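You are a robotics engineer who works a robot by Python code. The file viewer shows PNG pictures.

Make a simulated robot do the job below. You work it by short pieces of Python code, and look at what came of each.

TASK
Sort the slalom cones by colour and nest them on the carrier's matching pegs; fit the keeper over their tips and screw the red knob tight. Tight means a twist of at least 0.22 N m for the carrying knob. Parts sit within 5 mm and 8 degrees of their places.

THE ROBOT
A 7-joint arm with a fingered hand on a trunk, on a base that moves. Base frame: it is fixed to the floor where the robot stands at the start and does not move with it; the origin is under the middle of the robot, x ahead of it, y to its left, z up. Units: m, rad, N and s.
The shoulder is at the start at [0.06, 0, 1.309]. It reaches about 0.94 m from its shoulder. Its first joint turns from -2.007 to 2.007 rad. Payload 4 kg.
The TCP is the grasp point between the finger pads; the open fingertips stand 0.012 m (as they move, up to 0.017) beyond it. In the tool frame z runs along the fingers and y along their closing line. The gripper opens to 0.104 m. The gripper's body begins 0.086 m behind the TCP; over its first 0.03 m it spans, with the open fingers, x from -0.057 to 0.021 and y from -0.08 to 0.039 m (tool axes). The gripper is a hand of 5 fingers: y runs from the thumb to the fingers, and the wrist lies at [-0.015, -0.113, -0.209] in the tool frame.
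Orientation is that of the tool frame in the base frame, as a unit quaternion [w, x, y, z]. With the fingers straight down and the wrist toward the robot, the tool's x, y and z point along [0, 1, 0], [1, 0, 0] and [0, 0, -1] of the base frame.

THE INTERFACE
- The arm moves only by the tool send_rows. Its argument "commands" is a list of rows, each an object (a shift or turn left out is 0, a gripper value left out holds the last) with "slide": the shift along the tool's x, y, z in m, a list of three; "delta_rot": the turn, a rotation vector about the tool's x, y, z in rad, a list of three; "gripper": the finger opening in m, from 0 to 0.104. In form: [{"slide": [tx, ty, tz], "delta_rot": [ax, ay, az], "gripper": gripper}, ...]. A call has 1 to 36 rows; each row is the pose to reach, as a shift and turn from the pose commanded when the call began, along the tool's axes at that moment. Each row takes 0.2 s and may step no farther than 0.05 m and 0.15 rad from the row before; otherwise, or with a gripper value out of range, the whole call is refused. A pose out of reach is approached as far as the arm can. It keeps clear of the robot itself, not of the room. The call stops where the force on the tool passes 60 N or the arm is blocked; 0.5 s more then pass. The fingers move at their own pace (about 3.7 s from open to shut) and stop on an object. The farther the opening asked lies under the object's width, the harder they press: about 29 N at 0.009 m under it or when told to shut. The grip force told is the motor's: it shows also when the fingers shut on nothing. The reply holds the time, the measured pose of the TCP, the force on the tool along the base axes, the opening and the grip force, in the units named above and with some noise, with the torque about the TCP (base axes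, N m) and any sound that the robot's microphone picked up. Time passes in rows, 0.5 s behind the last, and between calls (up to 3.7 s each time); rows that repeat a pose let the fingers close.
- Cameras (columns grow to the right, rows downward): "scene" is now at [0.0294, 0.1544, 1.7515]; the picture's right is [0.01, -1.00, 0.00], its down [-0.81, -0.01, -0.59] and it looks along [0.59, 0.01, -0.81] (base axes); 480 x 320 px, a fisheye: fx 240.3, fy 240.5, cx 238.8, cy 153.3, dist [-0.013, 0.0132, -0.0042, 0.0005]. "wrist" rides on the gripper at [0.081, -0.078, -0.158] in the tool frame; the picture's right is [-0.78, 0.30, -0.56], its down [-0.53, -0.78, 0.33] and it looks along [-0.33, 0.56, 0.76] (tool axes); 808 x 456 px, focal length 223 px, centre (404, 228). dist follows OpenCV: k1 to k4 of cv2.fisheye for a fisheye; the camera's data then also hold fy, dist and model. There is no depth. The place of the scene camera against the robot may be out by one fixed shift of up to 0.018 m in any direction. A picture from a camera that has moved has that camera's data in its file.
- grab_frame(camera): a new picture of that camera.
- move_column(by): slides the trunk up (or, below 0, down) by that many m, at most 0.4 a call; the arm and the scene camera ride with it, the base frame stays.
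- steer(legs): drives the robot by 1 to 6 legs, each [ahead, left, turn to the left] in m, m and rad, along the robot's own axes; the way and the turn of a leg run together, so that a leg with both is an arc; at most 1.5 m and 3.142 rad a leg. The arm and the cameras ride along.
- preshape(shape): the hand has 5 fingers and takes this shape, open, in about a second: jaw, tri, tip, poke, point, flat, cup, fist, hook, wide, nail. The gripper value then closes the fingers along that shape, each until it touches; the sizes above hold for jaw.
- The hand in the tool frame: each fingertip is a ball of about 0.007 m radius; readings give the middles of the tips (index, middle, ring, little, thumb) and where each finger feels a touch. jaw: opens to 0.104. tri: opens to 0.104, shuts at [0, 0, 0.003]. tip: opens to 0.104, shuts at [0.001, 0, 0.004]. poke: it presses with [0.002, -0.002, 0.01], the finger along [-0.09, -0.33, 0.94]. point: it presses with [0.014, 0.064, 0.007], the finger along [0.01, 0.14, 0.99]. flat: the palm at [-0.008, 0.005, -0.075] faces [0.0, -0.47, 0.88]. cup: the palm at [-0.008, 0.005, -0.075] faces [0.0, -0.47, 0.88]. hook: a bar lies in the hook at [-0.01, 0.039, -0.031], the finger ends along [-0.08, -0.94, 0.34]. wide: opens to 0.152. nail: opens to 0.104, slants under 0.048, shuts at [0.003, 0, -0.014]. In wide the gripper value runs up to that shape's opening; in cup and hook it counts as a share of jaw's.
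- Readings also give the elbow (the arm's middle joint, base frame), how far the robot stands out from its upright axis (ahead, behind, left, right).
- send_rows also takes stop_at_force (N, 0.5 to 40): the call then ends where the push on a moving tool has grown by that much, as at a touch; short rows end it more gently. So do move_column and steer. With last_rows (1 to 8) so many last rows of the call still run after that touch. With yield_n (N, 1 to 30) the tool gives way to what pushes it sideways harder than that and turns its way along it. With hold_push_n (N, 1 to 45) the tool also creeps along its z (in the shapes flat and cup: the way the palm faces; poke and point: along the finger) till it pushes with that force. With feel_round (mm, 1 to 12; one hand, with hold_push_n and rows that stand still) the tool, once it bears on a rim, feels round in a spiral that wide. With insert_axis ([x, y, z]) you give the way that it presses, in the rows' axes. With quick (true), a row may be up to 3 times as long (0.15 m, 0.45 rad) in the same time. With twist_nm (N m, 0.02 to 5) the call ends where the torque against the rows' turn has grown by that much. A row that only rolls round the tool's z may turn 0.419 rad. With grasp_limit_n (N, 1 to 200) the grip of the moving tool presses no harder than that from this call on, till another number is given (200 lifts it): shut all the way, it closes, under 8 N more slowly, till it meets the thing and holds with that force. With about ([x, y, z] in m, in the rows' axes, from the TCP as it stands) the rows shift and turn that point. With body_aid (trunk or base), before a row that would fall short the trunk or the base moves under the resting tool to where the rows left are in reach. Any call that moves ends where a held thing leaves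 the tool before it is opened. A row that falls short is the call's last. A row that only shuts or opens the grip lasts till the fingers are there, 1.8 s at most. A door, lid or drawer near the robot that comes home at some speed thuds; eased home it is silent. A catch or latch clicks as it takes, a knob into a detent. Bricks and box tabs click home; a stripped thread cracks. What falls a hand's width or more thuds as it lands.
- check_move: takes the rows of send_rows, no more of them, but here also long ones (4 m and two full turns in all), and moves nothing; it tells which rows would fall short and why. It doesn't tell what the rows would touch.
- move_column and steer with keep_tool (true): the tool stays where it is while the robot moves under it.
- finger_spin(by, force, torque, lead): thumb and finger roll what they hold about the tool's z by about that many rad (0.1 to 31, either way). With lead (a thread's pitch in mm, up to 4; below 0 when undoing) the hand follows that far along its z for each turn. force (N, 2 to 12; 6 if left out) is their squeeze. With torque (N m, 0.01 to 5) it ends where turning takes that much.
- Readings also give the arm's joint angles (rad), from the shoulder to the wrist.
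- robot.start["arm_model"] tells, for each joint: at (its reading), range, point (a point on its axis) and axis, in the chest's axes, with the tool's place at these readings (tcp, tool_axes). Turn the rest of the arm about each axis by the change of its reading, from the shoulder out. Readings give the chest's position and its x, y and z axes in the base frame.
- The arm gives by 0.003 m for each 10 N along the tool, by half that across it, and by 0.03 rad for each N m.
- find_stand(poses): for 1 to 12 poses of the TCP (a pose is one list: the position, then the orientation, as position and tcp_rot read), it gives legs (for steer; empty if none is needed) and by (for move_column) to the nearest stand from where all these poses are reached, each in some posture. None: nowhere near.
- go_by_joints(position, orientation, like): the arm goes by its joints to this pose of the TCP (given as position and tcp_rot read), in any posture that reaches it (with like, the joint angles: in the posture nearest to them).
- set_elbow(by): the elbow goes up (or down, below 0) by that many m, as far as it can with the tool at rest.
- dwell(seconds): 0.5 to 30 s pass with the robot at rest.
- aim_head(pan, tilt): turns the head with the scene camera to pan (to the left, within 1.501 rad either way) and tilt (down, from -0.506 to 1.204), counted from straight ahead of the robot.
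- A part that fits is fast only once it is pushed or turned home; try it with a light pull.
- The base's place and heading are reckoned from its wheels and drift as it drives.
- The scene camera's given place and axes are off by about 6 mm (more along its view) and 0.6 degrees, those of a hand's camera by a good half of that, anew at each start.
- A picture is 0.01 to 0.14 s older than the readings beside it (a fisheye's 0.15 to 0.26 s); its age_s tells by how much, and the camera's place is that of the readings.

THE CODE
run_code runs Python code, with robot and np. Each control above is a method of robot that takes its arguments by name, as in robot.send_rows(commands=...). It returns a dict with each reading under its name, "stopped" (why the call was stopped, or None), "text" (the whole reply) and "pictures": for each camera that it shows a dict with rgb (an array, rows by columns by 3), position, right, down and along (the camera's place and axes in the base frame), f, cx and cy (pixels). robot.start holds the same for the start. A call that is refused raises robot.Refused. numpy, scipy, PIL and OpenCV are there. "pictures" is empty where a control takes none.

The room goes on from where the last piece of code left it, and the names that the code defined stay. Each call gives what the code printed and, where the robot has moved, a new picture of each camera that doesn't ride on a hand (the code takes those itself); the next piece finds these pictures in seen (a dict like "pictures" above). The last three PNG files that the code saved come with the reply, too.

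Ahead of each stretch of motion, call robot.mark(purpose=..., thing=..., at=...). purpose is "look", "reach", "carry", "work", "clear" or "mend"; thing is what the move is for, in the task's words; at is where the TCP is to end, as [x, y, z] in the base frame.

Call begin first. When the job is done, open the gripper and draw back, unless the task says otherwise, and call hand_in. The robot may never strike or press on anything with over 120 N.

Request:
begin()

```text
The code runs in /workdir/runs/start0.
time_s: 0.0
position: [0.4453, -0.1566, 1.1364]
tcp_rot: [-0.001, 0.708, 0.707, -0.002]
force: [-0.4, 0.3, -0.1]
wrist_torque: [0.0, -0.02, -0.03]
width: 0.1039
finger_force: 0.0
shape: jaw
fingertips: [[0.0058, 0.0575, 0.0036], [-0.0112, 0.0584, 0.0033], [-0.0279, 0.0596, -0.0002], [-0.0434, 0.057, -0.0189], [-0.0006, -0.0593, 0.0017]]
joint angles: [0.187, 0.394, -0.424, 2.183, -1.564, -0.469, 1.173]
elbow: [0.1941, -0.0276, 1.6307]
trunk travel left (down, up): [-0.889, 0.101]
robot x, y, heading: [-0.0029, 0.0031, -0.002]
stands out: [0.522, 0.276, 0.276, 0.276]
chest position: [0.0015, 0.0009, 1.3092]
chest axes: [[1.0, 0.0, -0.0011], [0.0, 1.0, -0.0002], [0.0011, 0.0002, 1.0]]
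head pan, tilt: [0.014, 0.937]
at 0 s; pictures: scene
```

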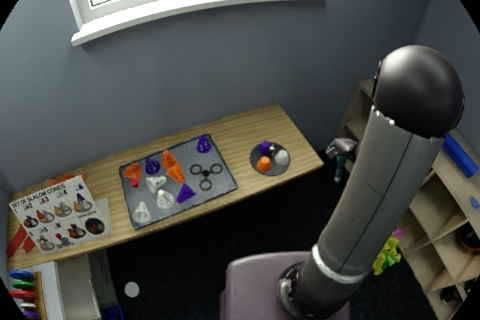

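```python
import cv2, json
from PIL import Image
print({k:v for k,v in robot.start.items() if k not in ('pictures','text')})
p=robot.start['pictures']['scene']
print({k:v for k,v in p.items() if k!='rgb'})
im=Image.fromarray(p['rgb'])
im.resize((1440,960),Image.LANCZOS).save('a.png')
im.crop((100,115,310,245)).resize((1470,910),Image.LANCZOS).save('b.png')
r=robot.grab_frame(camera='wrist')
w=r['pictures']['wrist']; print({k:v for k,v in w.items() if k!='rgb'})
Image.fromarray(w['rgb']).save('c.png')
```

```text
{'stopped': None, 'time_s': 0.0, 'position': [0.4453, -0.1566, 1.1364], 'tcp_rot': [-0.001, 0.708, 0.707, -0.002], 'force': [-0.4, 0.3, -0.1], 'wrist_torque': [0.0, -0.02, -0.03], 'width': 0.1039, 'finger_force': 0.0, 'shape': 'jaw', 'fingertips': [[0.0058, 0.0575, 0.0036], [-0.0112, 0.0584, 0.0033], [-0.0279, 0.0596, -0.0002], [-0.0434, 0.057, -0.0189], [-0.0006, -0.0593, 0.0017]], 'joint angles': [0.187, 0.394, -0.424, 2.183, -1.564, -0.469, 1.173], 'elbow': [0.1941, -0.0276, 1.6307], 'trunk travel left (down, up)': [-0.889, 0.101], 'robot x, y, heading': [-0.0029, 0.0031, -0.002], 'stands out': [0.522, 0.276, 0.276, 0.276], 'chest position': [0.0015, 0.0009, 1.3092], 'chest axes': [[1.0, 0.0, -0.0011], [0.0, 1.0, -0.0002], [0.0011, 0.0002, 1.0]], 'head pan, tilt': [0.014, 0.937], 'arm_model': {'at': [0.1871, 0.39427, -0.42359, 2.18376, -1.56329, -0.46967, 1.17356], 'range': [[-1.95477, 1.95477], [-0.31416, 2.70526], [-2.56563, 2.56563], [0.03491, 2.6529], [-2.86234, 2.86234], [-2.00713, 2.00713], [-3.00197, 3.00197]], 'point': [[0.0587, -0.0002, -0.0998], [0.0586, -0.0003, 0.0002], [0.0981, -0.0078, 0.0972], [0.1903, -0.0253, 0.3235], [0.2349, -0.072, 0.2319], [0.3295, -0.1713, 0.0374], [0.3717, -0.1713, -0.0184]], 'axis': [[0.0011, 0.0002, -1.0], [0.186, 0.9826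, 0.0004], [0.3764, -0.0716, 0.9237], [0.5426, 0.8251, -0.1571], [0.3977, -0.4171, -0.8172], [-0.7358, 0.3872, -0.5556], [0.6027, 0.0002, -0.798]], 'slides': [False, False, False, False, False, False, False], 'tcp': [0.4432, -0.1563, -0.1717], 'tool_axes': [[0.0001, 1.0, 0.0003], [1.0, -0.0001, 0.0011], [0.0011, 0.0003, -1.0]]}}
{'position': array([0.0294, 0.1544, 1.7515]), 'right': array([ 1.410e-02, -9.999e-01,  2.000e-04]), 'down': array([-0.8061, -0.0115, -0.5916]), 'along': array([ 0.5916,  0.0082, -0.8062]), 'f': 240.3, 'cx': 238.8, 'cy': 153.3, 'fy': 240.5, 'dist': array([-0.013 ,  0.0132, -0.0042,  0.0005]), 'model': 'fisheye', 'age_s': 0.177}
{'position': array([ 0.3696, -0.0741,  1.2958]), 'right': array([ 0.2968, -0.7754,  0.5573]), 'down': array([-0.776 , -0.5361, -0.3324]), 'along': array([ 0.5565, -0.3338, -0.7609]), 'f': 223.0, 'cx': 404.0, 'cy': 228.0, 'age_s': 0.04}
at 0 s; pictures: a.png, b.png, c.png
```

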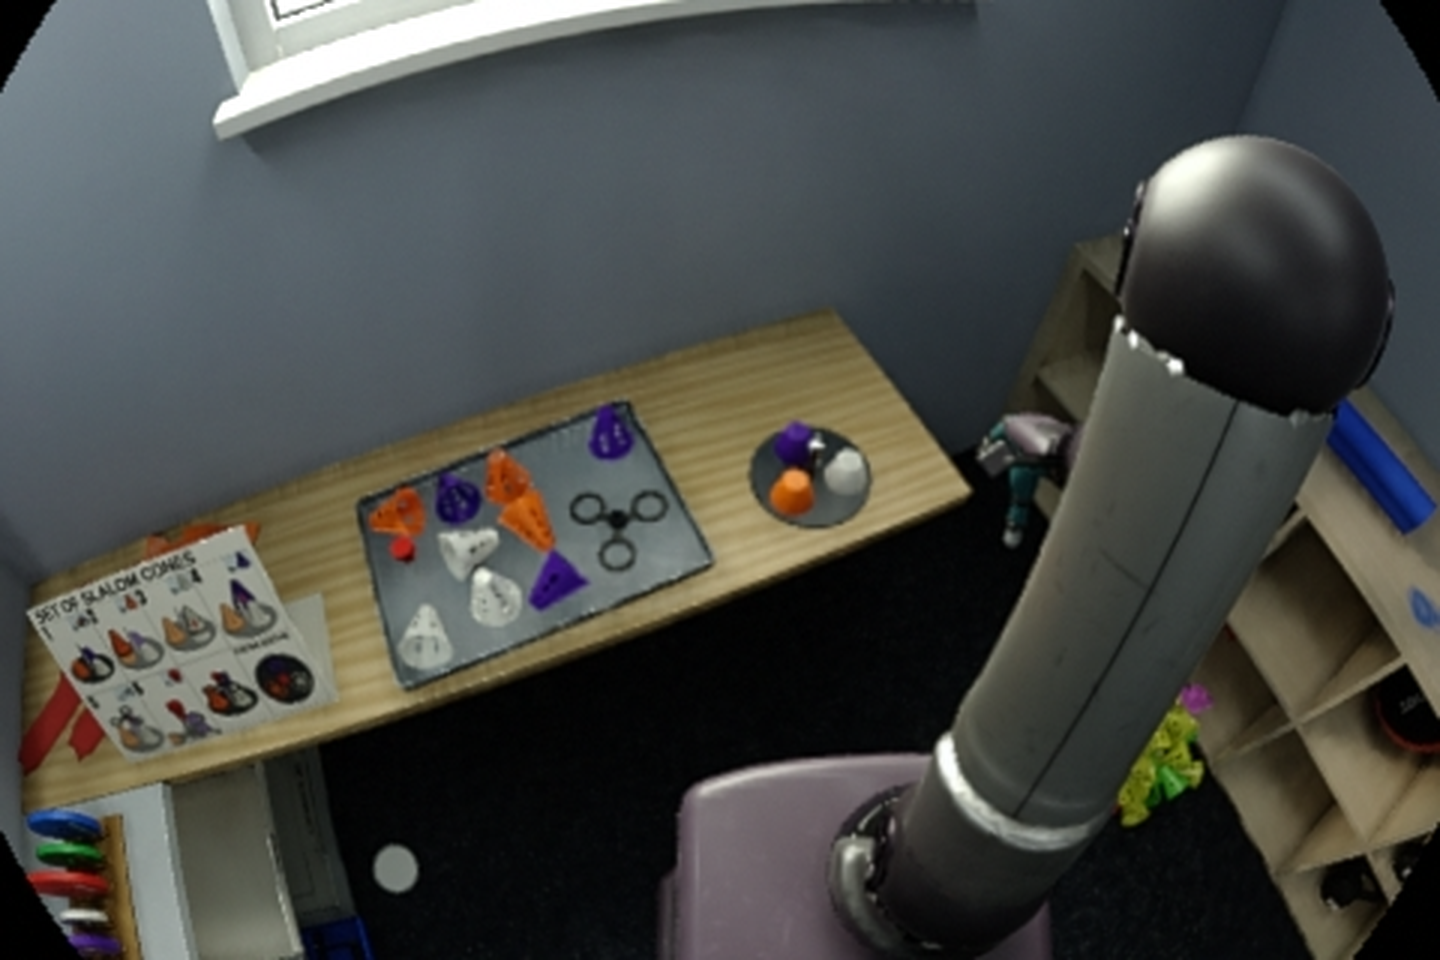

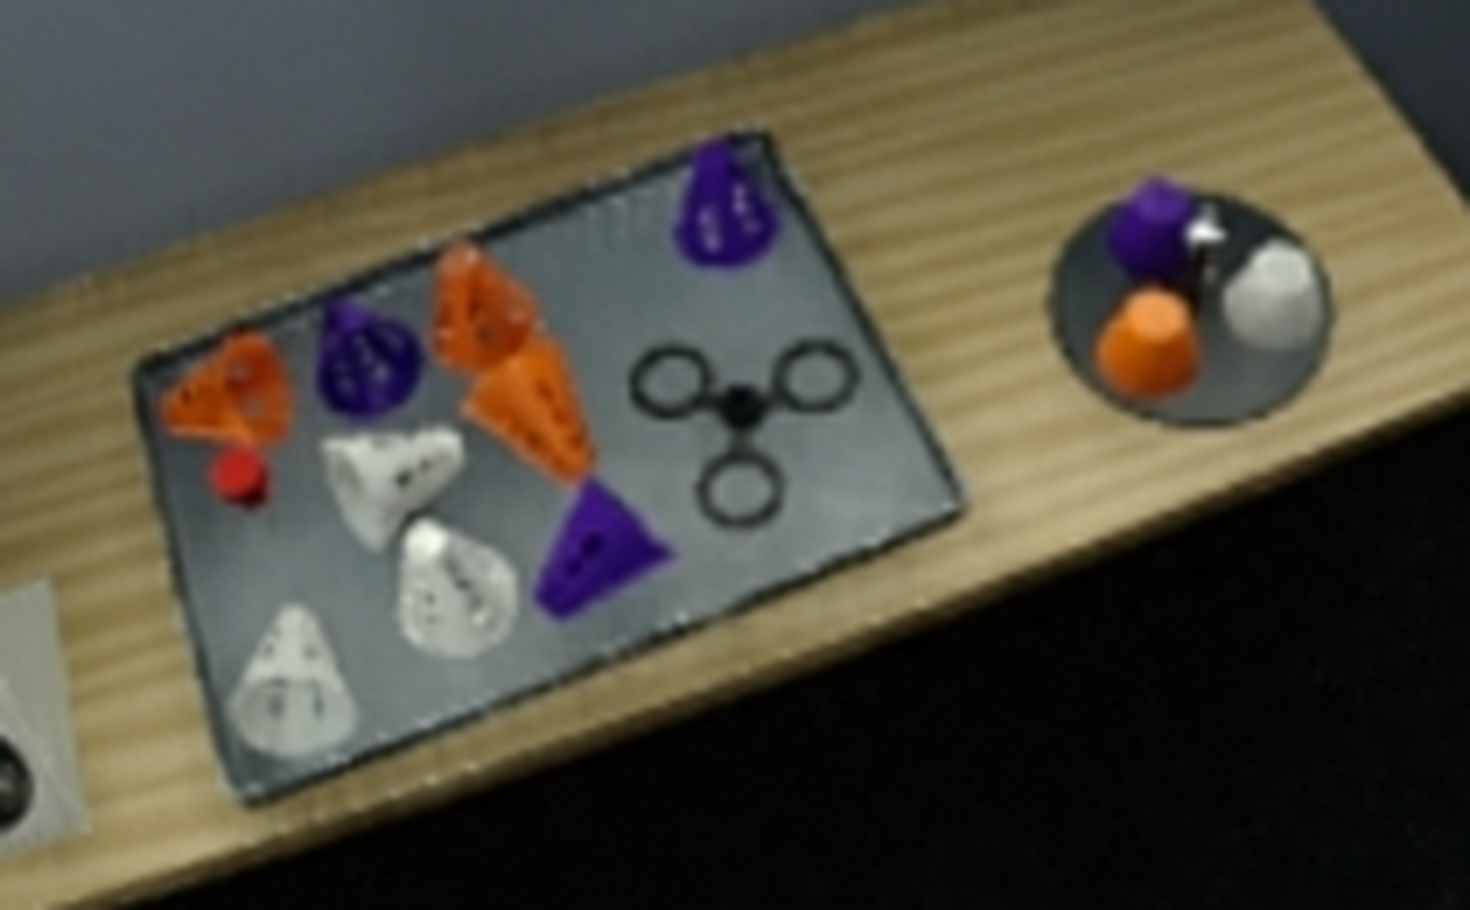

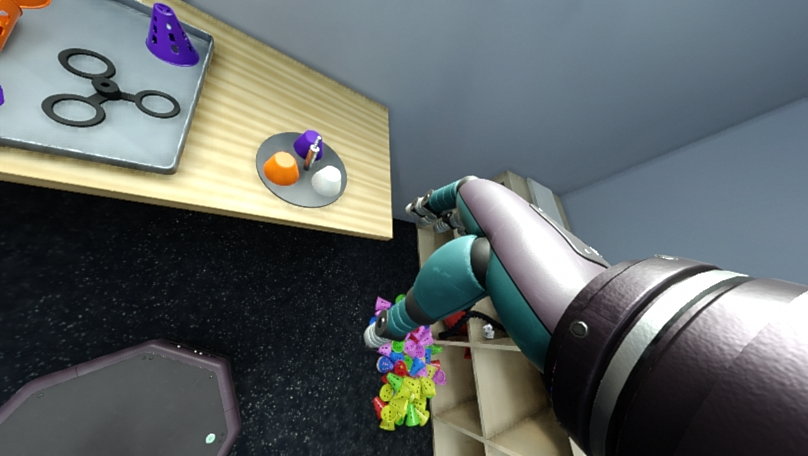

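```python
from scipy.spatial.transform import Rotation as Rot
from scipy.optimize import least_squares
def avg(cam,n=8):
    ps=[robot.grab_frame(camera=cam)['pictures'][cam] for _ in range(n)]
    q=dict(ps[-1]); q['rgb']=np.mean([x['rgb'].astype(float) for x in ps],0).round().astype(np.uint8)
    for k in ('position','right','down','along'): q[k]=np.mean([x[k] for x in ps],0)
    return q
def ray(p,u,v):
    if p.get('model')=='fisheye':
        K=np.array([[p['f'],0,p['cx']],[0,p['fy'],p['cy']],[0,0,1.]])
        x,y=cv2.fisheye.undistortPoints(np.array([[[u,v]]],float),K,np.array(p['dist'],float))[0,0]
    else:
        x,y=(u-p['cx'])/p['f'],(v-p['cy'])/p['f']
    d=x*np.array(p['right'])+y*np.array(p['down'])+np.array(p['along'])
    return np.array(p['position'],float),d/np.linalg.norm(d)
def proj(p,X):
    X=np.atleast_2d(np.array(X,float))-p['position']
    c=np.stack([X@p['right'],X@p['down'],X@p['along']],1)
    if p.get('model')=='fisheye':
        r=np.hypot(c[:,0],c[:,1]); th=np.arctan2(r,c[:,2]); k=p['dist']
        td=th*(1+k[0]*th**2+k[1]*th**4+k[2]*th**6+k[3]*th**8)
        return np.stack([p['cx']+p['f']*td*c[:,0]/np.maximum(r,1e-12),p['cy']+p['fy']*td*c[:,1]/np.maximum(r,1e-12)],1)
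    return np.stack([p['cx']+p['f']*c[:,0]/c[:,2],p['cy']+p['f']*c[:,1]/c[:,2]],1)
def onz(p,u,v,z):
    o,d=ray(p,u,v); return o+d*(z-o[2])/d[2]
def tri(*obs):
    A=np.zeros((3,3));b=np.zeros(3);L=[]
    for p,u,v in obs:
        o,d=ray(p,u,v);M=np.eye(3)-np.outer(d,d);A+=M;b+=M@o;L.append((o,M))
    X=np.linalg.solve(A,b)
    return X.round(4),[round(float(np.linalg.norm(M@(X-o))),4) for o,M in L]
def crop(p,box,s,name,pts=None,grid=None):
    x0,y0,x1,y1=box
    a=np.array(Image.fromarray(p['rgb']).crop(box).resize(((x1-x0)*s,(y1-y0)*s),Image.BICUBIC))
    if grid:
        for x in range(-(-x0//grid)*grid,x1,grid):
            X=int((x-x0+.5)*s); cv2.line(a,(X,0),(X,12),(0,255,0),1); cv2.putText(a,str(x),(X+2,22),0,.45,(0,255,0),1)
            for y in range(-(-y0//grid)*grid,y1,grid):
                cv2.circle(a,(X,int((y-y0+.5)*s)),1,(0,255,0),-1)
        for y in range(-(-y0//grid)*grid,y1,grid):
            Y=int((y-y0+.5)*s); cv2.line(a,(0,Y),(12,Y),(0,255,0),1); cv2.putText(a,str(y),(14,Y+4),0,.45,(0,255,0),1)
    if pts is not None:
        for u,v in pts:
            if np.isfinite(u) and abs(u)<5000 and abs(v)<5000: cv2.circle(a,(int((u-x0+.5)*s),int((v-y0+.5)*s)),1,(0,255,255),-1)
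    Image.fromarray(a).save(name)
S0=avg('scene',12); W0=avg('wrist',4)
crop(S0,(0,165,125,265),11,'a.png')
crop(W0,(0,0,410,250),4,'b.png',grid=20)
crop(S0,(180,90,335,200),9,'c.png',grid=10)
```

```text
at 0 s; pictures: a.png, b.png, c.png
```

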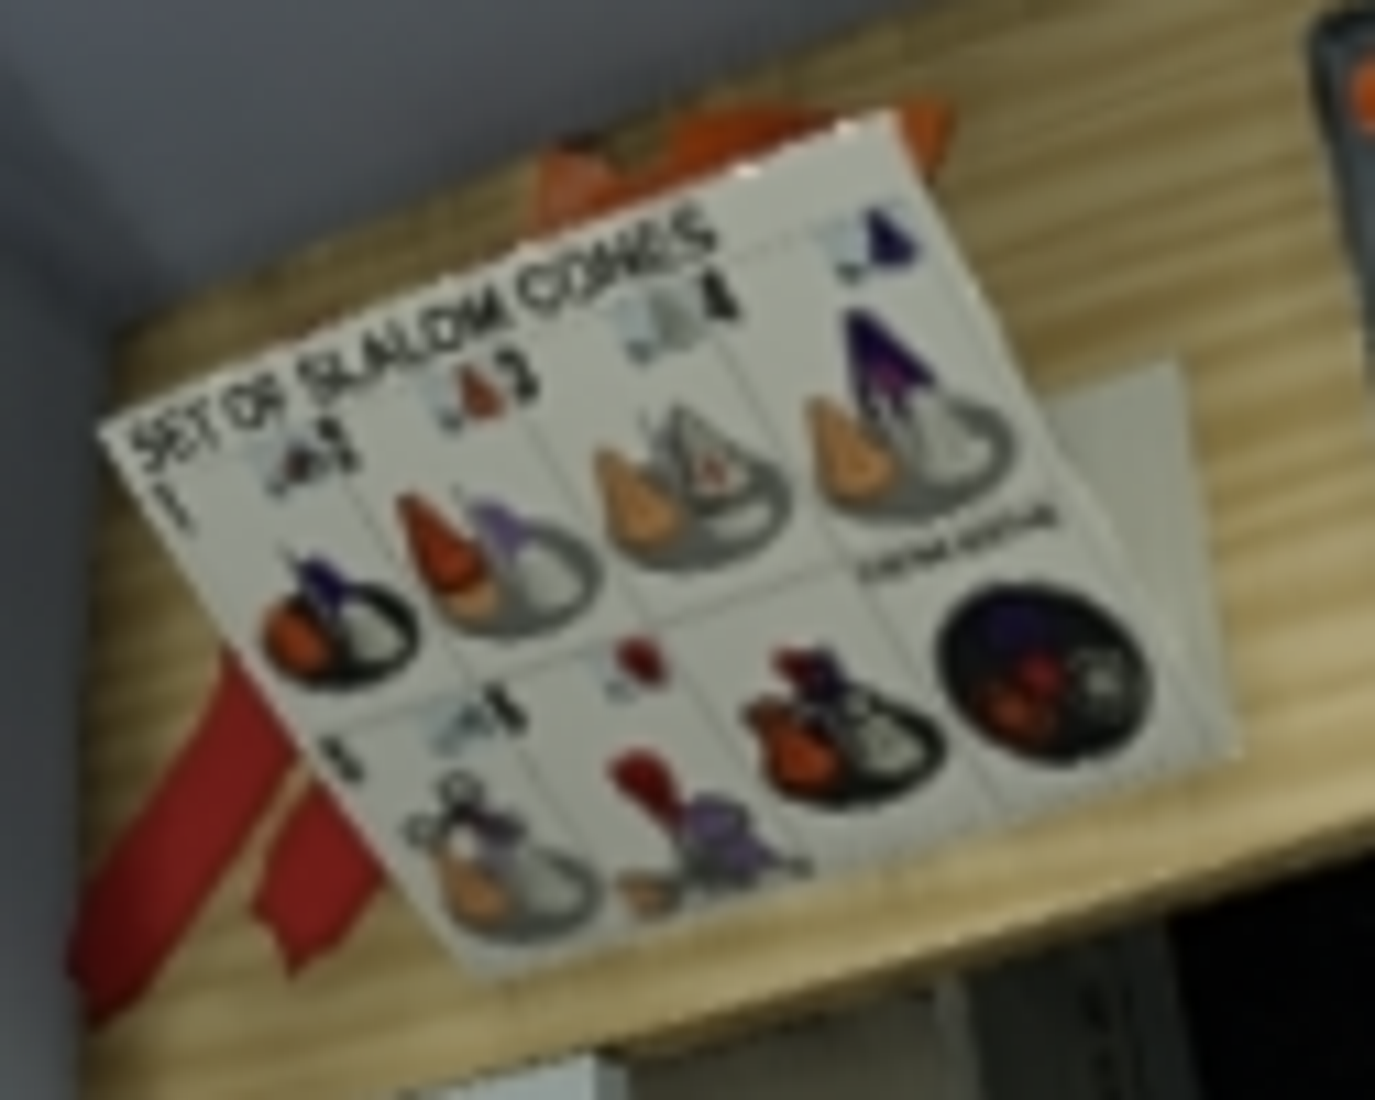

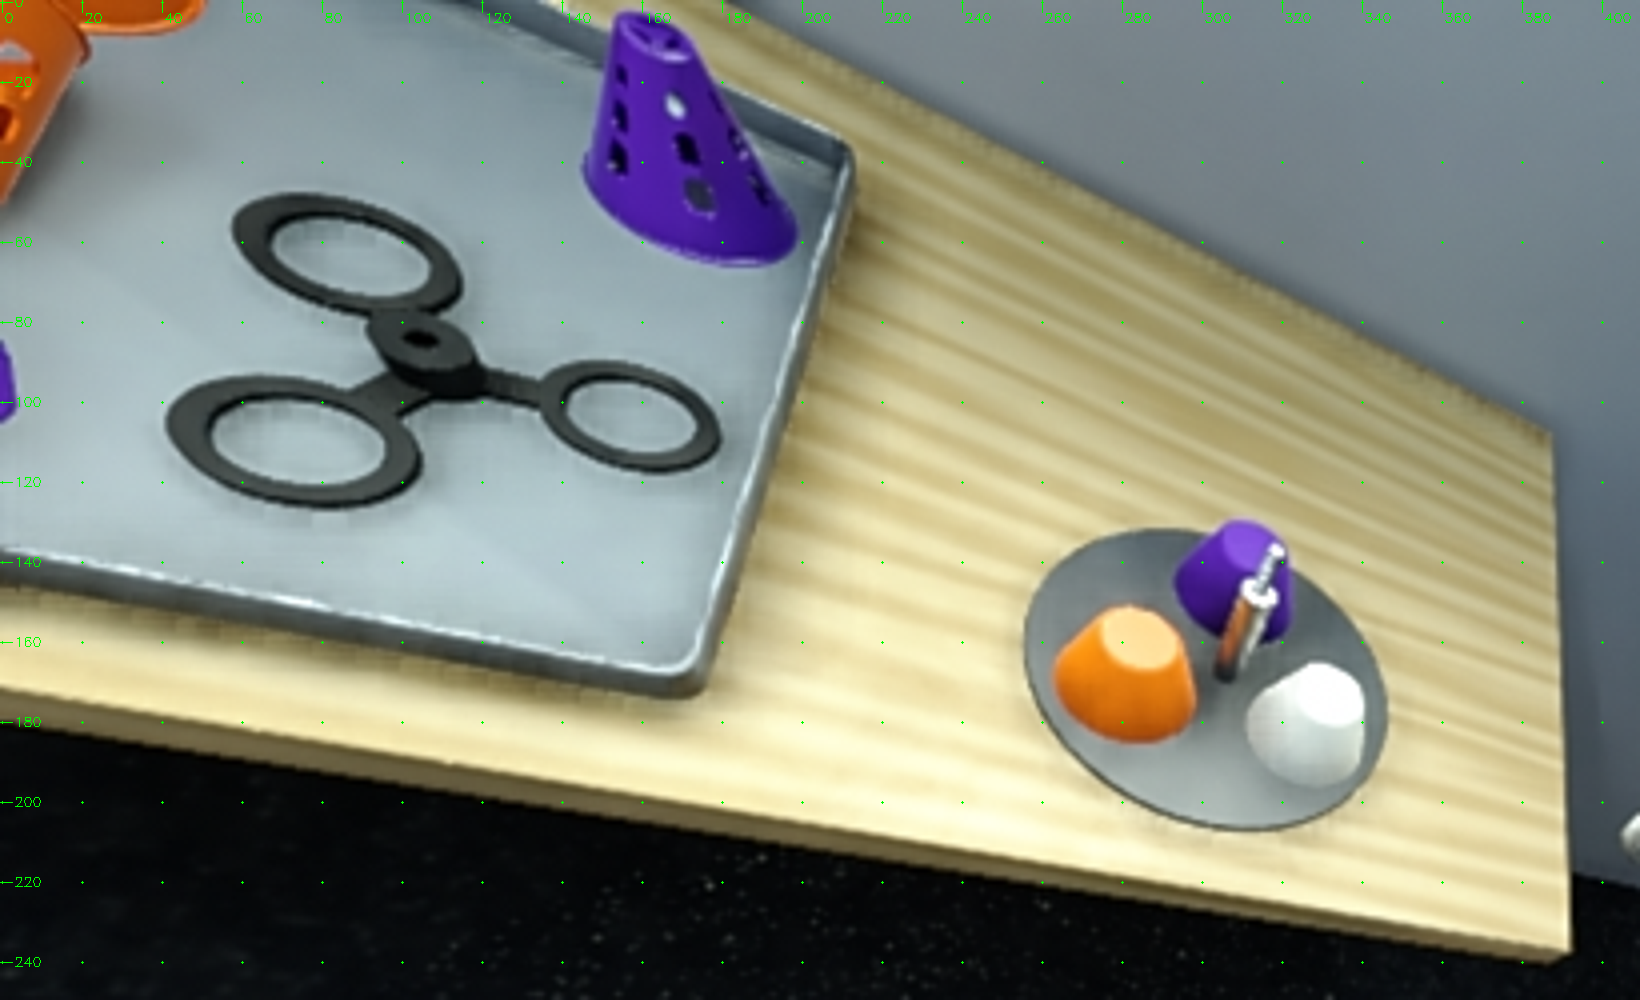

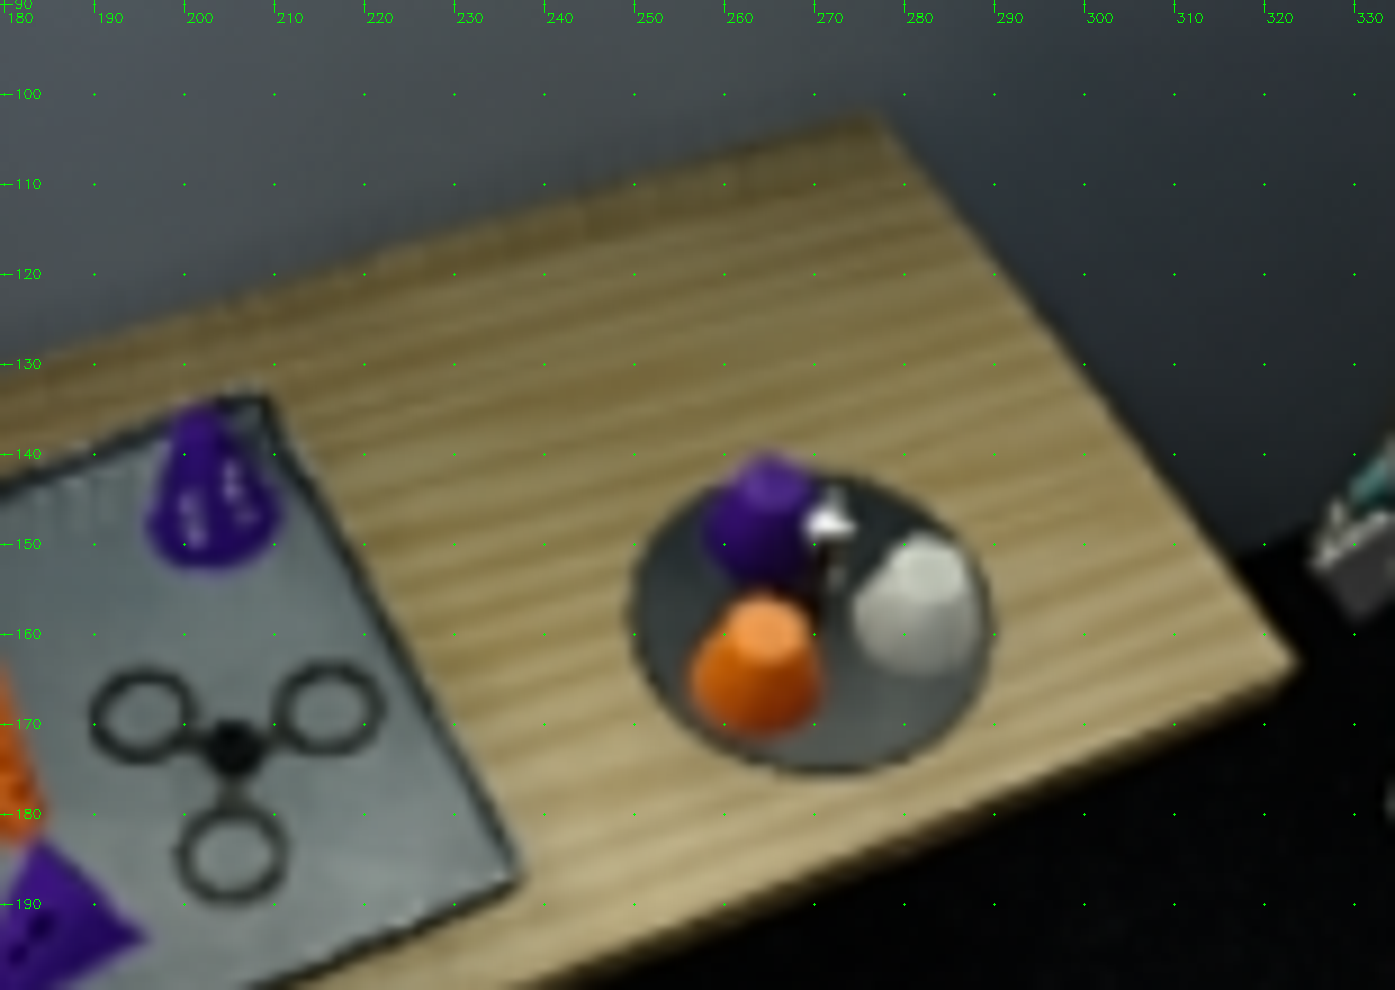

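```python
def wb(x,y): return (W0,x/4-.5,y/4-.5)
def sc(x,y): return (S0,180+x/9-.5,90+y/9-.5)
M={'bench_fr':((1571,949),(1300,660)),'bench_br':((1551,435),(878,112)),'orange':((1141,636),(768,633)),'white':((1329,692),(928,570)),'purple':((1252,547),(772,483)),
'post':((1260,594),(829,522)),'k1':((350,256),(142,716)),'k2':((634,416),(328,708)),'k3':((300,440),(232,854)),'hub':((420,338),(233,742)),'ctip':((654,36),(200,422)),'trayfr':((700,680),(521,882)),'traybr':((853,150),(268,396))}
for k,(a,b) in M.items(): print(k,tri(wb(*a),sc(*b)))
crop(S0,(110,125,245,235),10,'a.png',grid=10)
```

```text
bench_fr (array([ 0.7954, -0.3376,  0.6238]), [0.0014, 0.0014])
bench_br (array([ 1.1106, -0.0619,  0.8058]), [0.004, 0.004])
orange (array([0.6674, 0.0427, 0.8418]), [0.0051, 0.0051])
white (array([ 0.7127, -0.0468,  0.8367]), [0.005, 0.005])
purple (array([0.7642, 0.0347, 0.8432]), [0.0042, 0.0042])
post (array([0.7182, 0.0097, 0.8683]), [0.0039, 0.0039])
k1 (array([0.6384, 0.3711, 0.794 ]), [0.0022, 0.0022])
k2 (array([0.6471, 0.2721, 0.7921]), [0.0025, 0.0025])
k3 (array([0.5563, 0.3154, 0.7941]), [0.0022, 0.0022])
hub (array([0.6125, 0.3175, 0.8127]), [0.0027, 0.0027])
ctip (array([0.7725, 0.3433, 0.8759]), [0.0017, 0.0017])
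trayfr (array([0.5496, 0.1694, 0.7882]), [0.005, 0.005])
traybr (array([0.8434, 0.3175, 0.8208]), [0.0052, 0.0052])
at 0 s; pictures: a.png
```

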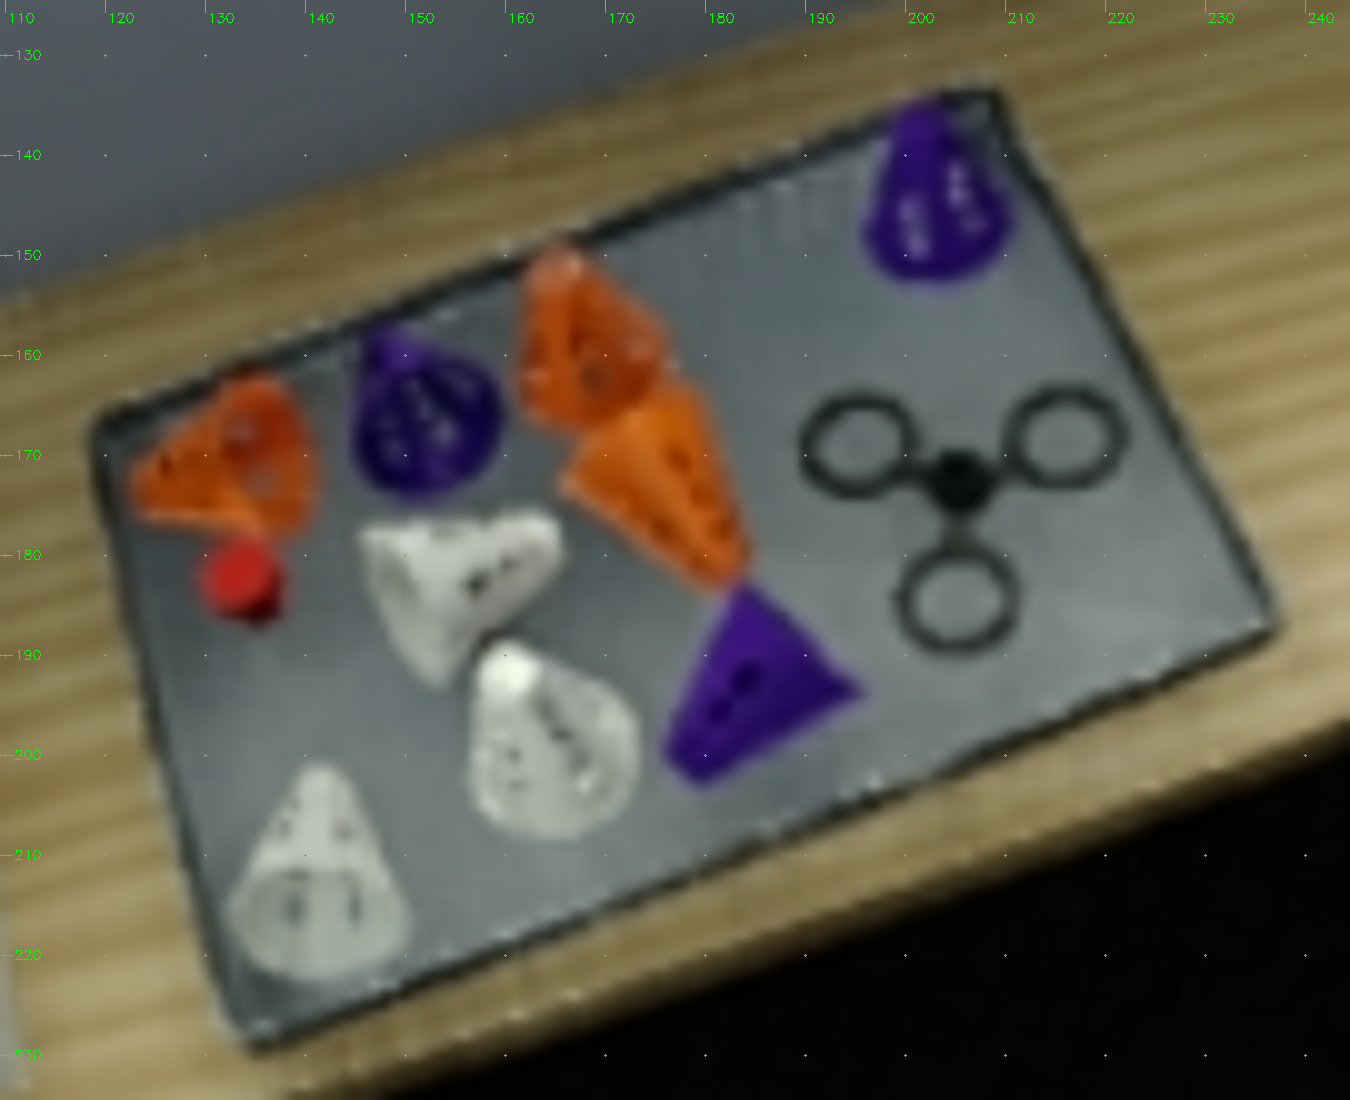

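```python
def ortho(p,z,xr,yr,res,name,grid=0.1):
    xs=np.arange(xr[1],xr[0],-res); ys=np.arange(yr[1],yr[0],-res)
    X,Y=np.meshgrid(xs,ys,indexing='ij')
    P=np.stack([X.ravel(),Y.ravel(),np.full(X.size,z)],1)
    uv=proj(p,P); uv[((P-p['position'])@p['along'])<0.01]=-10
    uv=uv.reshape(X.shape+(2,)).astype(np.float32)
    a=cv2.remap(p['rgb'],uv[...,0],uv[...,1],cv2.INTER_CUBIC)
    for x in np.arange(np.ceil(xr[0]/grid)*grid,xr[1],grid):
        r=int(round((xr[1]-x)/res)); cv2.putText(a,'%.2f'%x,(0,r+4),0,.45,(0,255,0),1)
        for y in np.arange(np.ceil(yr[0]/grid)*grid,yr[1],grid):
            c=int(round((yr[1]-y)/res)); cv2.drawMarker(a,(c,r),(0,255,0),cv2.MARKER_CROSS,5)
    for y in np.arange(np.ceil(yr[0]/grid)*grid,yr[1],grid):
        c=int(round((yr[1]-y)/res)); cv2.putText(a,'%.2f'%y,(c-15,12),0,.45,(0,255,0),1)
    Image.fromarray(a).save(name)
ortho(S0,0.79,(-0.2,1.2),(-0.5,1.4),0.0014,'a.png')
ortho(S0,0.0,(-0.5,1.4),(-1.2,1.5),0.002,'b.png',0.2)
ortho(S0,0.81,(0.3,0.9),(-0.15,0.8),0.00065,'c.png',0.05)
print(robot.start['text'])
```

```text
time_s: 0.0
position: [0.4453, -0.1566, 1.1364]
tcp_rot: [-0.001, 0.708, 0.707, -0.002]
force: [-0.4, 0.3, -0.1]
wrist_torque: [0.0, -0.02, -0.03]
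width: 0.1039
finger_force: 0.0
shape: jaw
fingertips: [[0.0058, 0.0575, 0.0036], [-0.0112, 0.0584, 0.0033], [-0.0279, 0.0596, -0.0002], [-0.0434, 0.057, -0.0189], [-0.0006, -0.0593, 0.0017]]
joint angles: [0.187, 0.394, -0.424, 2.183, -1.564, -0.469, 1.173]
elbow: [0.1941, -0.0276, 1.6307]
trunk travel left (down, up): [-0.889, 0.101]
robot x, y, heading: [-0.0029, 0.0031, -0.002]
stands out: [0.522, 0.276, 0.276, 0.276]
chest position: [0.0015, 0.0009, 1.3092]
chest axes: [[1.0, 0.0, -0.0011], [0.0, 1.0, -0.0002], [0.0011, 0.0002, 1.0]]
head pan, tilt: [0.014, 0.937]
at 0 s; pictures: a.png, b.png, c.png
```

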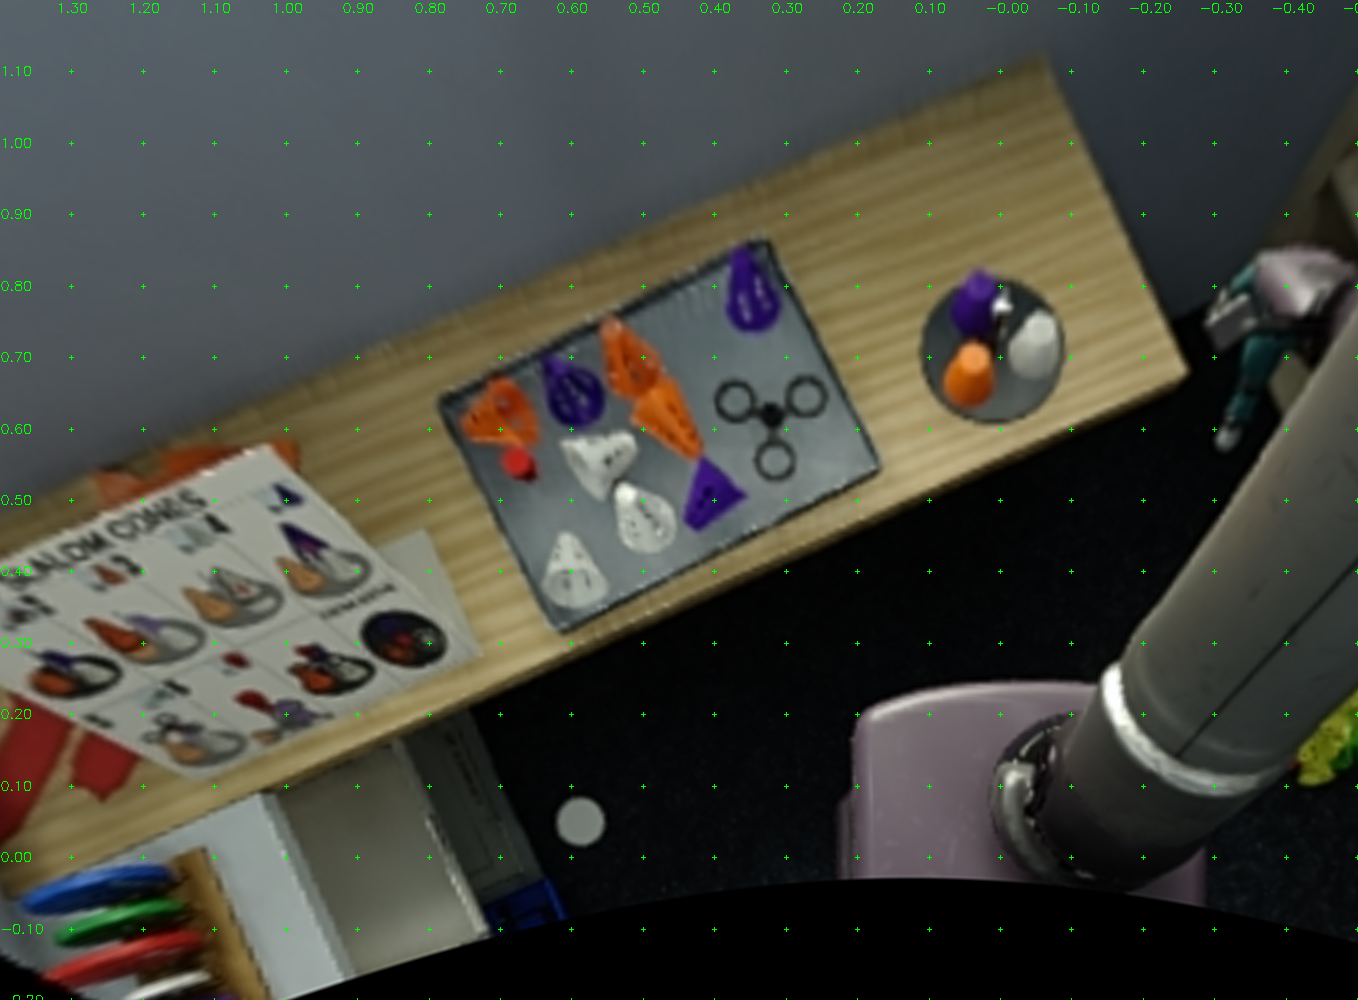

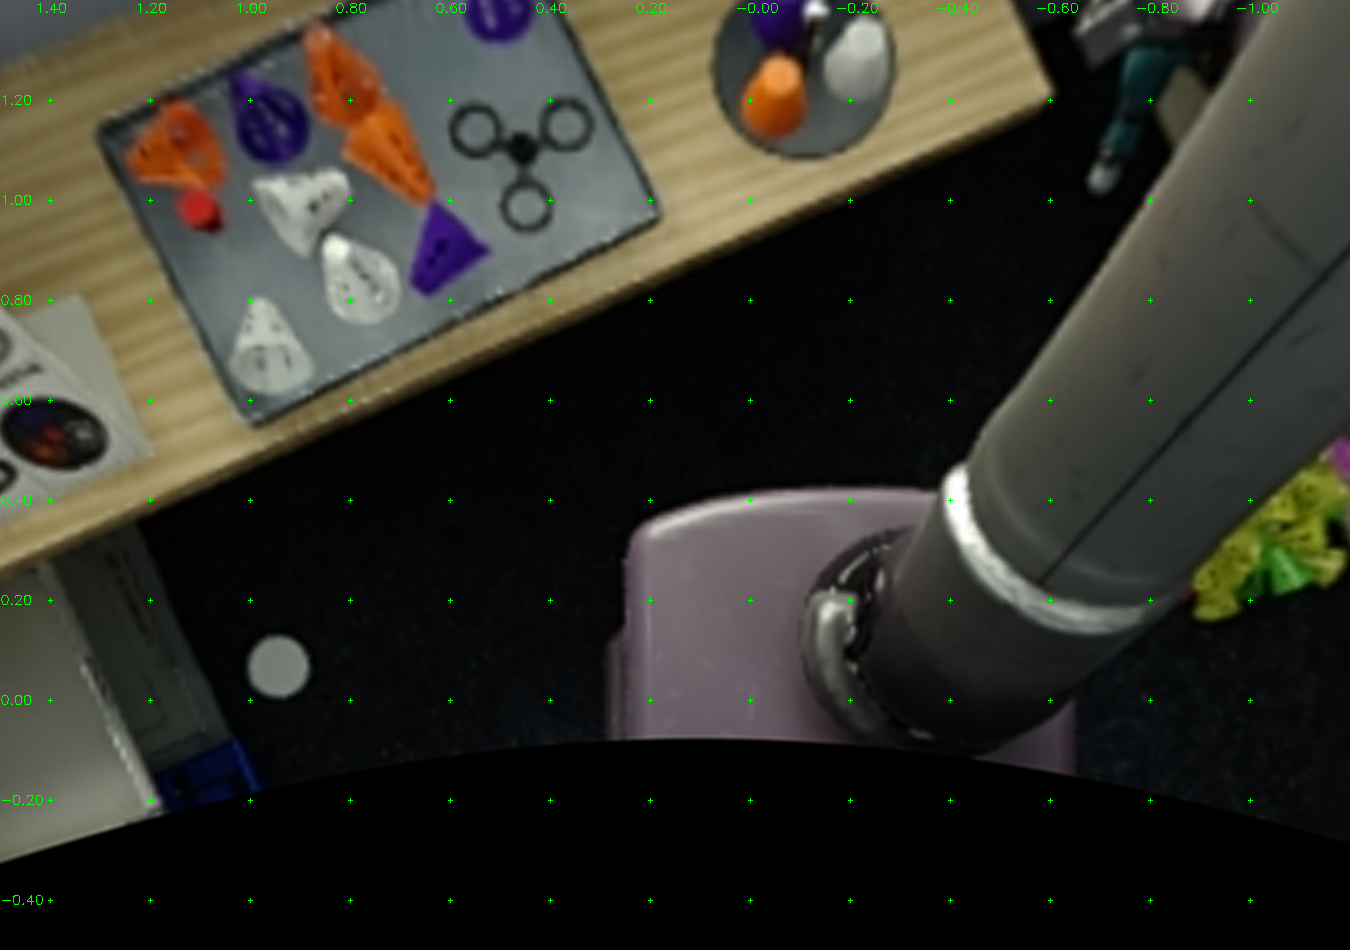

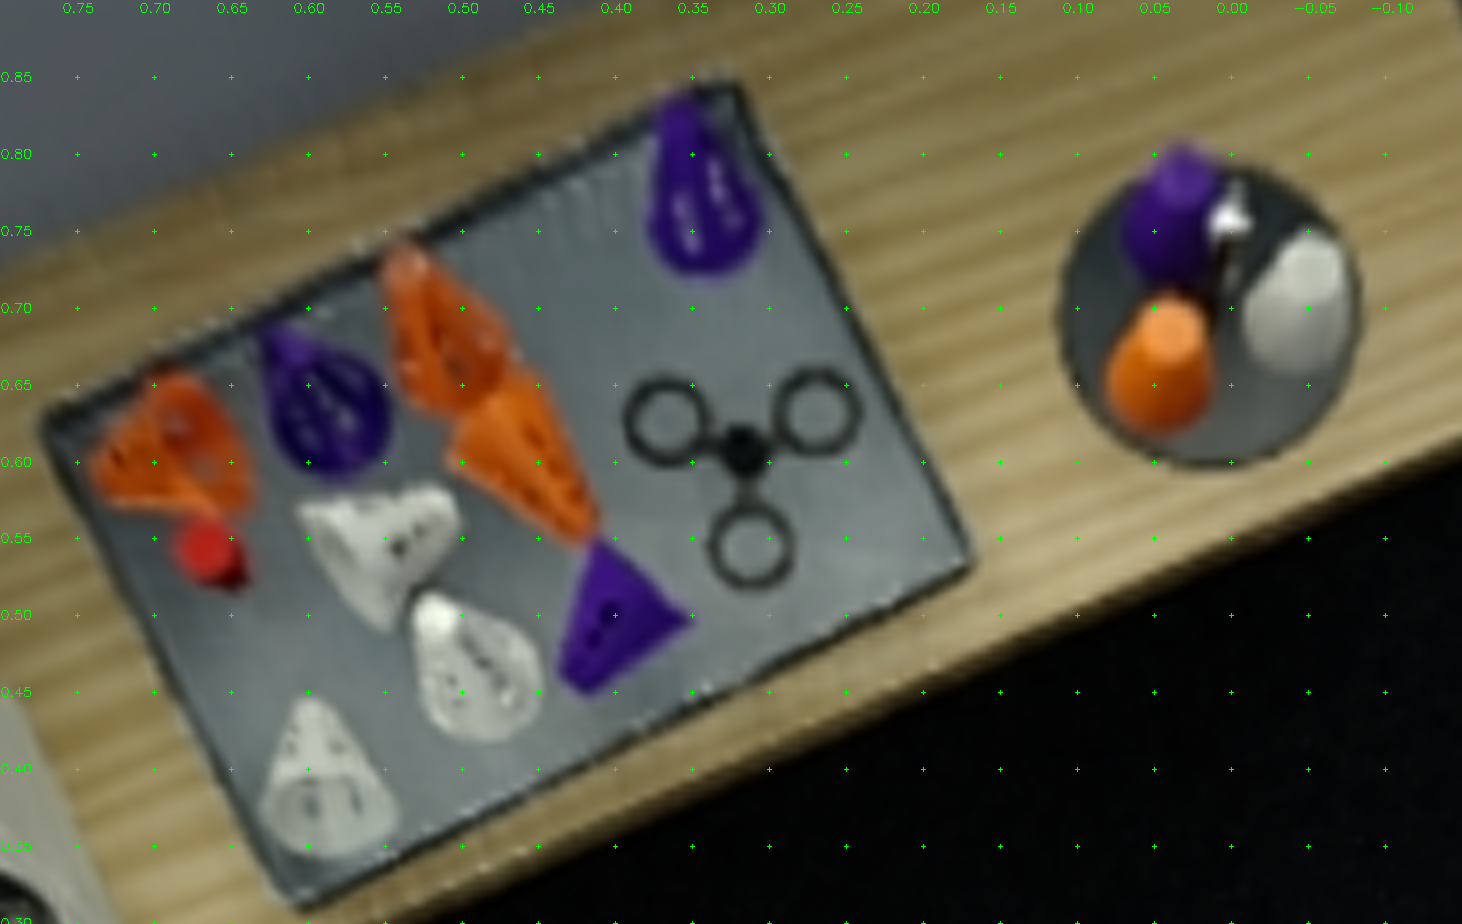

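```python
AM=robot.start['arm_model']; Q0=np.array(AM['at']); PT=np.array(AM['point']); AX=np.array(AM['axis']); AX/=np.linalg.norm(AX,axis=1)[:,None]; RG=np.array(AM['range'])
Z=np.array([0,0,1.]); rad=np.radians; deg=np.degrees
def q2R(q): return Rot.from_quat([q[1],q[2],q[3],q[0]]).as_matrix()
def R2q(R): x,y,z,w=Rot.from_matrix(R).as_quat(); return [float(w),float(x),float(y),float(z)]
def rv(v): return Rot.from_rotvec(v).as_matrix()
def Rtool(psi,theta=0,roll=0):
    # psi: azimuth of tool x (deg); theta>0: index side down, <0 index side up
    h=np.array([np.cos(rad(psi)),np.sin(rad(psi)),0]); t=rad(theta)
    x=np.cos(t)*h-np.sin(t)*Z; z=-np.cos(t)*Z-np.sin(t)*h
    R=np.stack([x,np.cross(z,x),z],1)
    if roll: R=rv((h*np.cos(rad(18))-Z*np.sin(rad(18)))*rad(roll))@R
    return R
def fk(q):
    R=np.eye(3);t=np.zeros(3);pts=[]
    for i in range(7):
        pts.append(R@PT[i]+t)
        Ri=rv(AX[i]*(q[i]-Q0[i])); t=R@(PT[i]-Ri@PT[i])+t; R=R@Ri
    return R@np.array(AM['tcp'])+t,R@np.array(AM['tool_axes']).T,np.array(pts)
def ik(p,R,stand,q0):
    c=np.array([stand[0],stand[1],stand[3]]); Rc=rv(Z*stand[2])
    pl=Rc.T@(np.array(p)-c); Rl=Rc.T@R
    def f(q):
        a,b,_=fk(q); return np.r_[(a-pl)*5,Rot.from_matrix(b.T@Rl).as_rotvec(),0.003*q[2]]
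    s=least_squares(f,np.clip(q0,RG[:,0]+1e-3,RG[:,1]-1e-3),bounds=(RG[:,0],RG[:,1]))
    return s.x,np.linalg.norm(s.fun[:6])
poses={'O1':([.68,.51,.855],Rtool(115)),'P1':([.775,.343,.855],Rtool(100)),'W1':([.465,.495,.855],Rtool(115)),
'O2':([.59,.445,.815],Rtool(-142,40)),'P3':([.485,.405,.815],Rtool(138,40)),'W2':([.555,.535,.815],Rtool(-50,40)),'W3':([.41,.59,.815],Rtool(18,40)),'O3':([.6,.705,.815],Rtool(90,25)),
'knob':([.535,.655,.82],Rtool(115)),'top':([.76,.035,.86],Rtool(90)),'side':([.667,.043,.86],Rtool(45,-68)),'side2':([.667,.043,.86],Rtool(-20,-68)),'side3':([.764,.035,.86],Rtool(-80,-68))}
st=(0.10,0.19,rad(28),1.17)
for k,(p_,R_) in poses.items():
    for q0 in ([0,.6,0,1.8,0,.8,0],[0,.6,0,1.8,0,-.8,0],[0,.6,0,1.8,-1.5,-.8,1.5]):
        q,e=ik(p_,R_,st,np.array(q0)); print(k,q.round(2),round(e,3))
r=robot.find_stand(poses=[list(p_)+R2q(R_) for p_,R_ in list(poses.values())[1:]]); print(r['text'])
```

```text
O1 [-0.    1.01 -0.    1.55  0.51 -0.07 -0.46] 0.0
O1 [-0.    1.01 -0.    1.55  0.51 -0.07 -0.46] 0.0
O1 [-0.    1.01 -0.    1.55  0.51 -0.07 -0.46] 0.0
P1 [ 0.31  1.07 -0.    1.41 -0.06  0.02  0.06] 0.0
P1 [ 0.31  1.07  0.    1.41 -0.06  0.02  0.06] 0.0
P1 [ 0.31  1.07  0.    1.41 -0.06  0.02  0.06] 0.0
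W1 [-0.3   0.82 -0.    2.18  0.43 -0.51 -0.1 ] 0.0
W1 [-0.3   0.82  0.    2.18  0.43 -0.51 -0.1 ] 0.0
W1 [-0.3   0.82 -0.    2.18  0.43 -0.51 -0.1 ] 0.0
O2 [ 0.34  1.13  0.    1.73 -1.61 -0.89 -0.58] 0.0
O2 [ 0.34  1.13 -0.    1.73 -1.61 -0.89 -0.58] 0.0
O2 [ 0.34  1.13  0.    1.73 -1.61 -0.89 -0.58] 0.0
P3 [-0.35  1.1  -0.    2.22  0.64 -1.05 -0.81] 0.0
P3 [-0.35  1.1  -0.    2.22  0.64 -1.05 -0.81] 0.0
P3 [-0.35  1.1  -0.    2.22  0.64 -1.05 -0.81] 0.0
W2 [ 0.01  1.55 -0.    0.61  0.39  1.82  2.61] 0.0
W2 [ 0.01  1.55 -0.    0.61 -2.75 -1.82 -0.53] 0.0
W2 [ 0.01  1.55 -0.    0.61 -2.75 -1.82 -0.53] 0.0
W3 [-0.5   1.47 -0.    0.78 -0.15  1.79  2.04] 0.0
W3 [-0.44  1.48  0.15  0.78  2.86 -1.8  -1.04] 0.0
W3 [-0.5   1.47  0.    0.78 -0.15  1.79  2.04] 0.0
O3 [-0.55  1.54  0.    0.55 -0.84  1.19  1.27] 0.0
O3 [-0.55  1.54  0.    0.55  2.3  -1.19 -1.87] 0.0
O3 [-0.55  1.54 -0.    0.55 -0.84  1.19  1.27] 0.0
knob [-0.43  1.07 -0.    1.58  1.25 -0.3  -0.84] 0.0
knob [-0.43  1.07 -0.    1.58  1.25 -0.3  -0.84] 0.0
knob [-0.43  1.07 -0.    1.58 -1.89  0.3   2.3 ] 0.0
top [ 0.87  1.07  0.    1.37  1.2   0.24 -1.5 ] 0.0
top [ 0.87  1.07 -0.    1.37 -1.94 -0.24  1.64] 0.0
top [ 0.87  1.07 -0.    1.37 -1.94 -0.24  1.64] 0.0
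side [ 1.16  1.28  0.    1.75 -0.81 -1.18  1.42] 0.0
side [ 1.16  1.28 -0.    1.75 -0.81 -1.18  1.42] 0.0
side [ 1.16  1.28 -0.    1.75 -0.81 -1.18  1.42] 0.0
side2 [ 0.49  1.27  0.    1.78  1.06 -1.22  1.25] 0.0
side2 [ 0.49  1.27  0.    1.78  1.06 -1.22  1.25] 0.0
side2 [ 0.49  1.27 -0.    1.78  1.06 -1.22  1.25] 0.0
side3 [ 0.43  1.89 -0.01  0.03 -1.05  1.87 -2.84] 0.106
side3 [ 0.43  1.89 -0.08  0.03  2.16 -1.87  0.3 ] 0.106
side3 [ 0.42  1.91 -1.34  0.03 -2.86 -1.86  0.28] 0.106
legs: [[0.375, 0.225, 0.0]]
by: 0.0
at 0 s; pictures: scene
```

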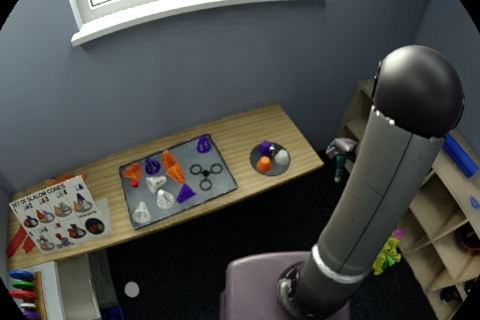

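```python
def arcleg(cur,goal):
    a=goal[2]-cur[2]; d=rv(-Z*cur[2])[:2,:2]@(np.array(goal[:2])-cur[:2])
    V=np.eye(2) if abs(a)<1e-6 else np.array([[np.sin(a),np.cos(a)-1],[1-np.cos(a),np.sin(a)]])/a
    return [float(x) for x in np.linalg.solve(V,d)]+[float(a)]
robot.mark(purpose='reach',thing='slalom cones',at=[0.584,0.307,0.996])
r=robot.steer(legs=[arcleg([0,0,0],[0.12,0.22,rad(30)])]); print(r['text'])
S1=avg('scene',8); W1=avg('wrist',4)
r=robot.move_column(by=-0.14); print(r['text']); LAST=r
S2=avg('scene',8); W2=avg('wrist',4)
crop(W1,(0,0,808,456),2,'a.png',grid=50); crop(W2,(0,0,808,456),2,'b.png',grid=50); crop(S2,(0,0,480,320),3,'c.png',grid=20)
```

```text
time_s: 2.3
position: [0.5852, 0.306, 1.1363]
tcp_rot: [0.0, 0.5, 0.866, -0.001]
force: [-0.1, -0.8, 0.1]
wrist_torque: [0.0, -0.01, 0.0]
width: 0.1039
finger_force: 0.0
shape: jaw
fingertips: [[0.0058, 0.0575, 0.0036], [-0.0112, 0.0584, 0.0033], [-0.0279, 0.0596, -0.0002], [-0.0434, 0.057, -0.0189], [-0.0006, -0.0593, 0.0017]]
joint angles: [0.187, 0.394, -0.424, 2.183, -1.567, -0.468, 1.178]
elbow: [0.2978, 0.2893, 1.6306]
trunk travel left (down, up): [-0.889, 0.101]
robot x, y, heading: [0.1232, 0.2134, 0.523]
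stands out: [0.522, 0.276, 0.276, 0.276]
chest position: [0.1218, 0.2171, 1.3087]
chest axes: [[0.8651, 0.5016, -0.0013], [-0.5016, 0.8651, -0.0004], [0.0009, 0.001, 1.0]]
head pan, tilt: [0.014, 0.937]
time_s: 4.5
position: [0.5842, 0.3051, 0.9973]
tcp_rot: [0.0, 0.5, 0.866, -0.002]
force: [0.5, 0.2, 0.4]
wrist_torque: [-0.01, -0.02, 0.0]
width: 0.1039
finger_force: 0.0
shape: jaw
fingertips: [[0.0058, 0.0575, 0.0036], [-0.0112, 0.0584, 0.0033], [-0.0279, 0.0596, -0.0002], [-0.0434, 0.057, -0.0189], [-0.0006, -0.0593, 0.0017]]
joint angles: [0.185, 0.391, -0.424, 2.183, -1.571, -0.468, 1.182]
elbow: [0.2961, 0.2896, 1.4933]
trunk travel left (down, up): [-0.749, 0.241]
robot x, y, heading: [0.1233, 0.2136, 0.523]
stands out: [0.522, 0.276, 0.276, 0.276]
chest position: [0.1212, 0.2169, 1.1682]
chest axes: [[0.8651, 0.5016, -0.001], [-0.5016, 0.8651, -0.0003], [0.0007, 0.0007, 1.0]]
head pan, tilt: [0.014, 0.937]
at 4 s; pictures: scene, a.png, b.png, c.png
```

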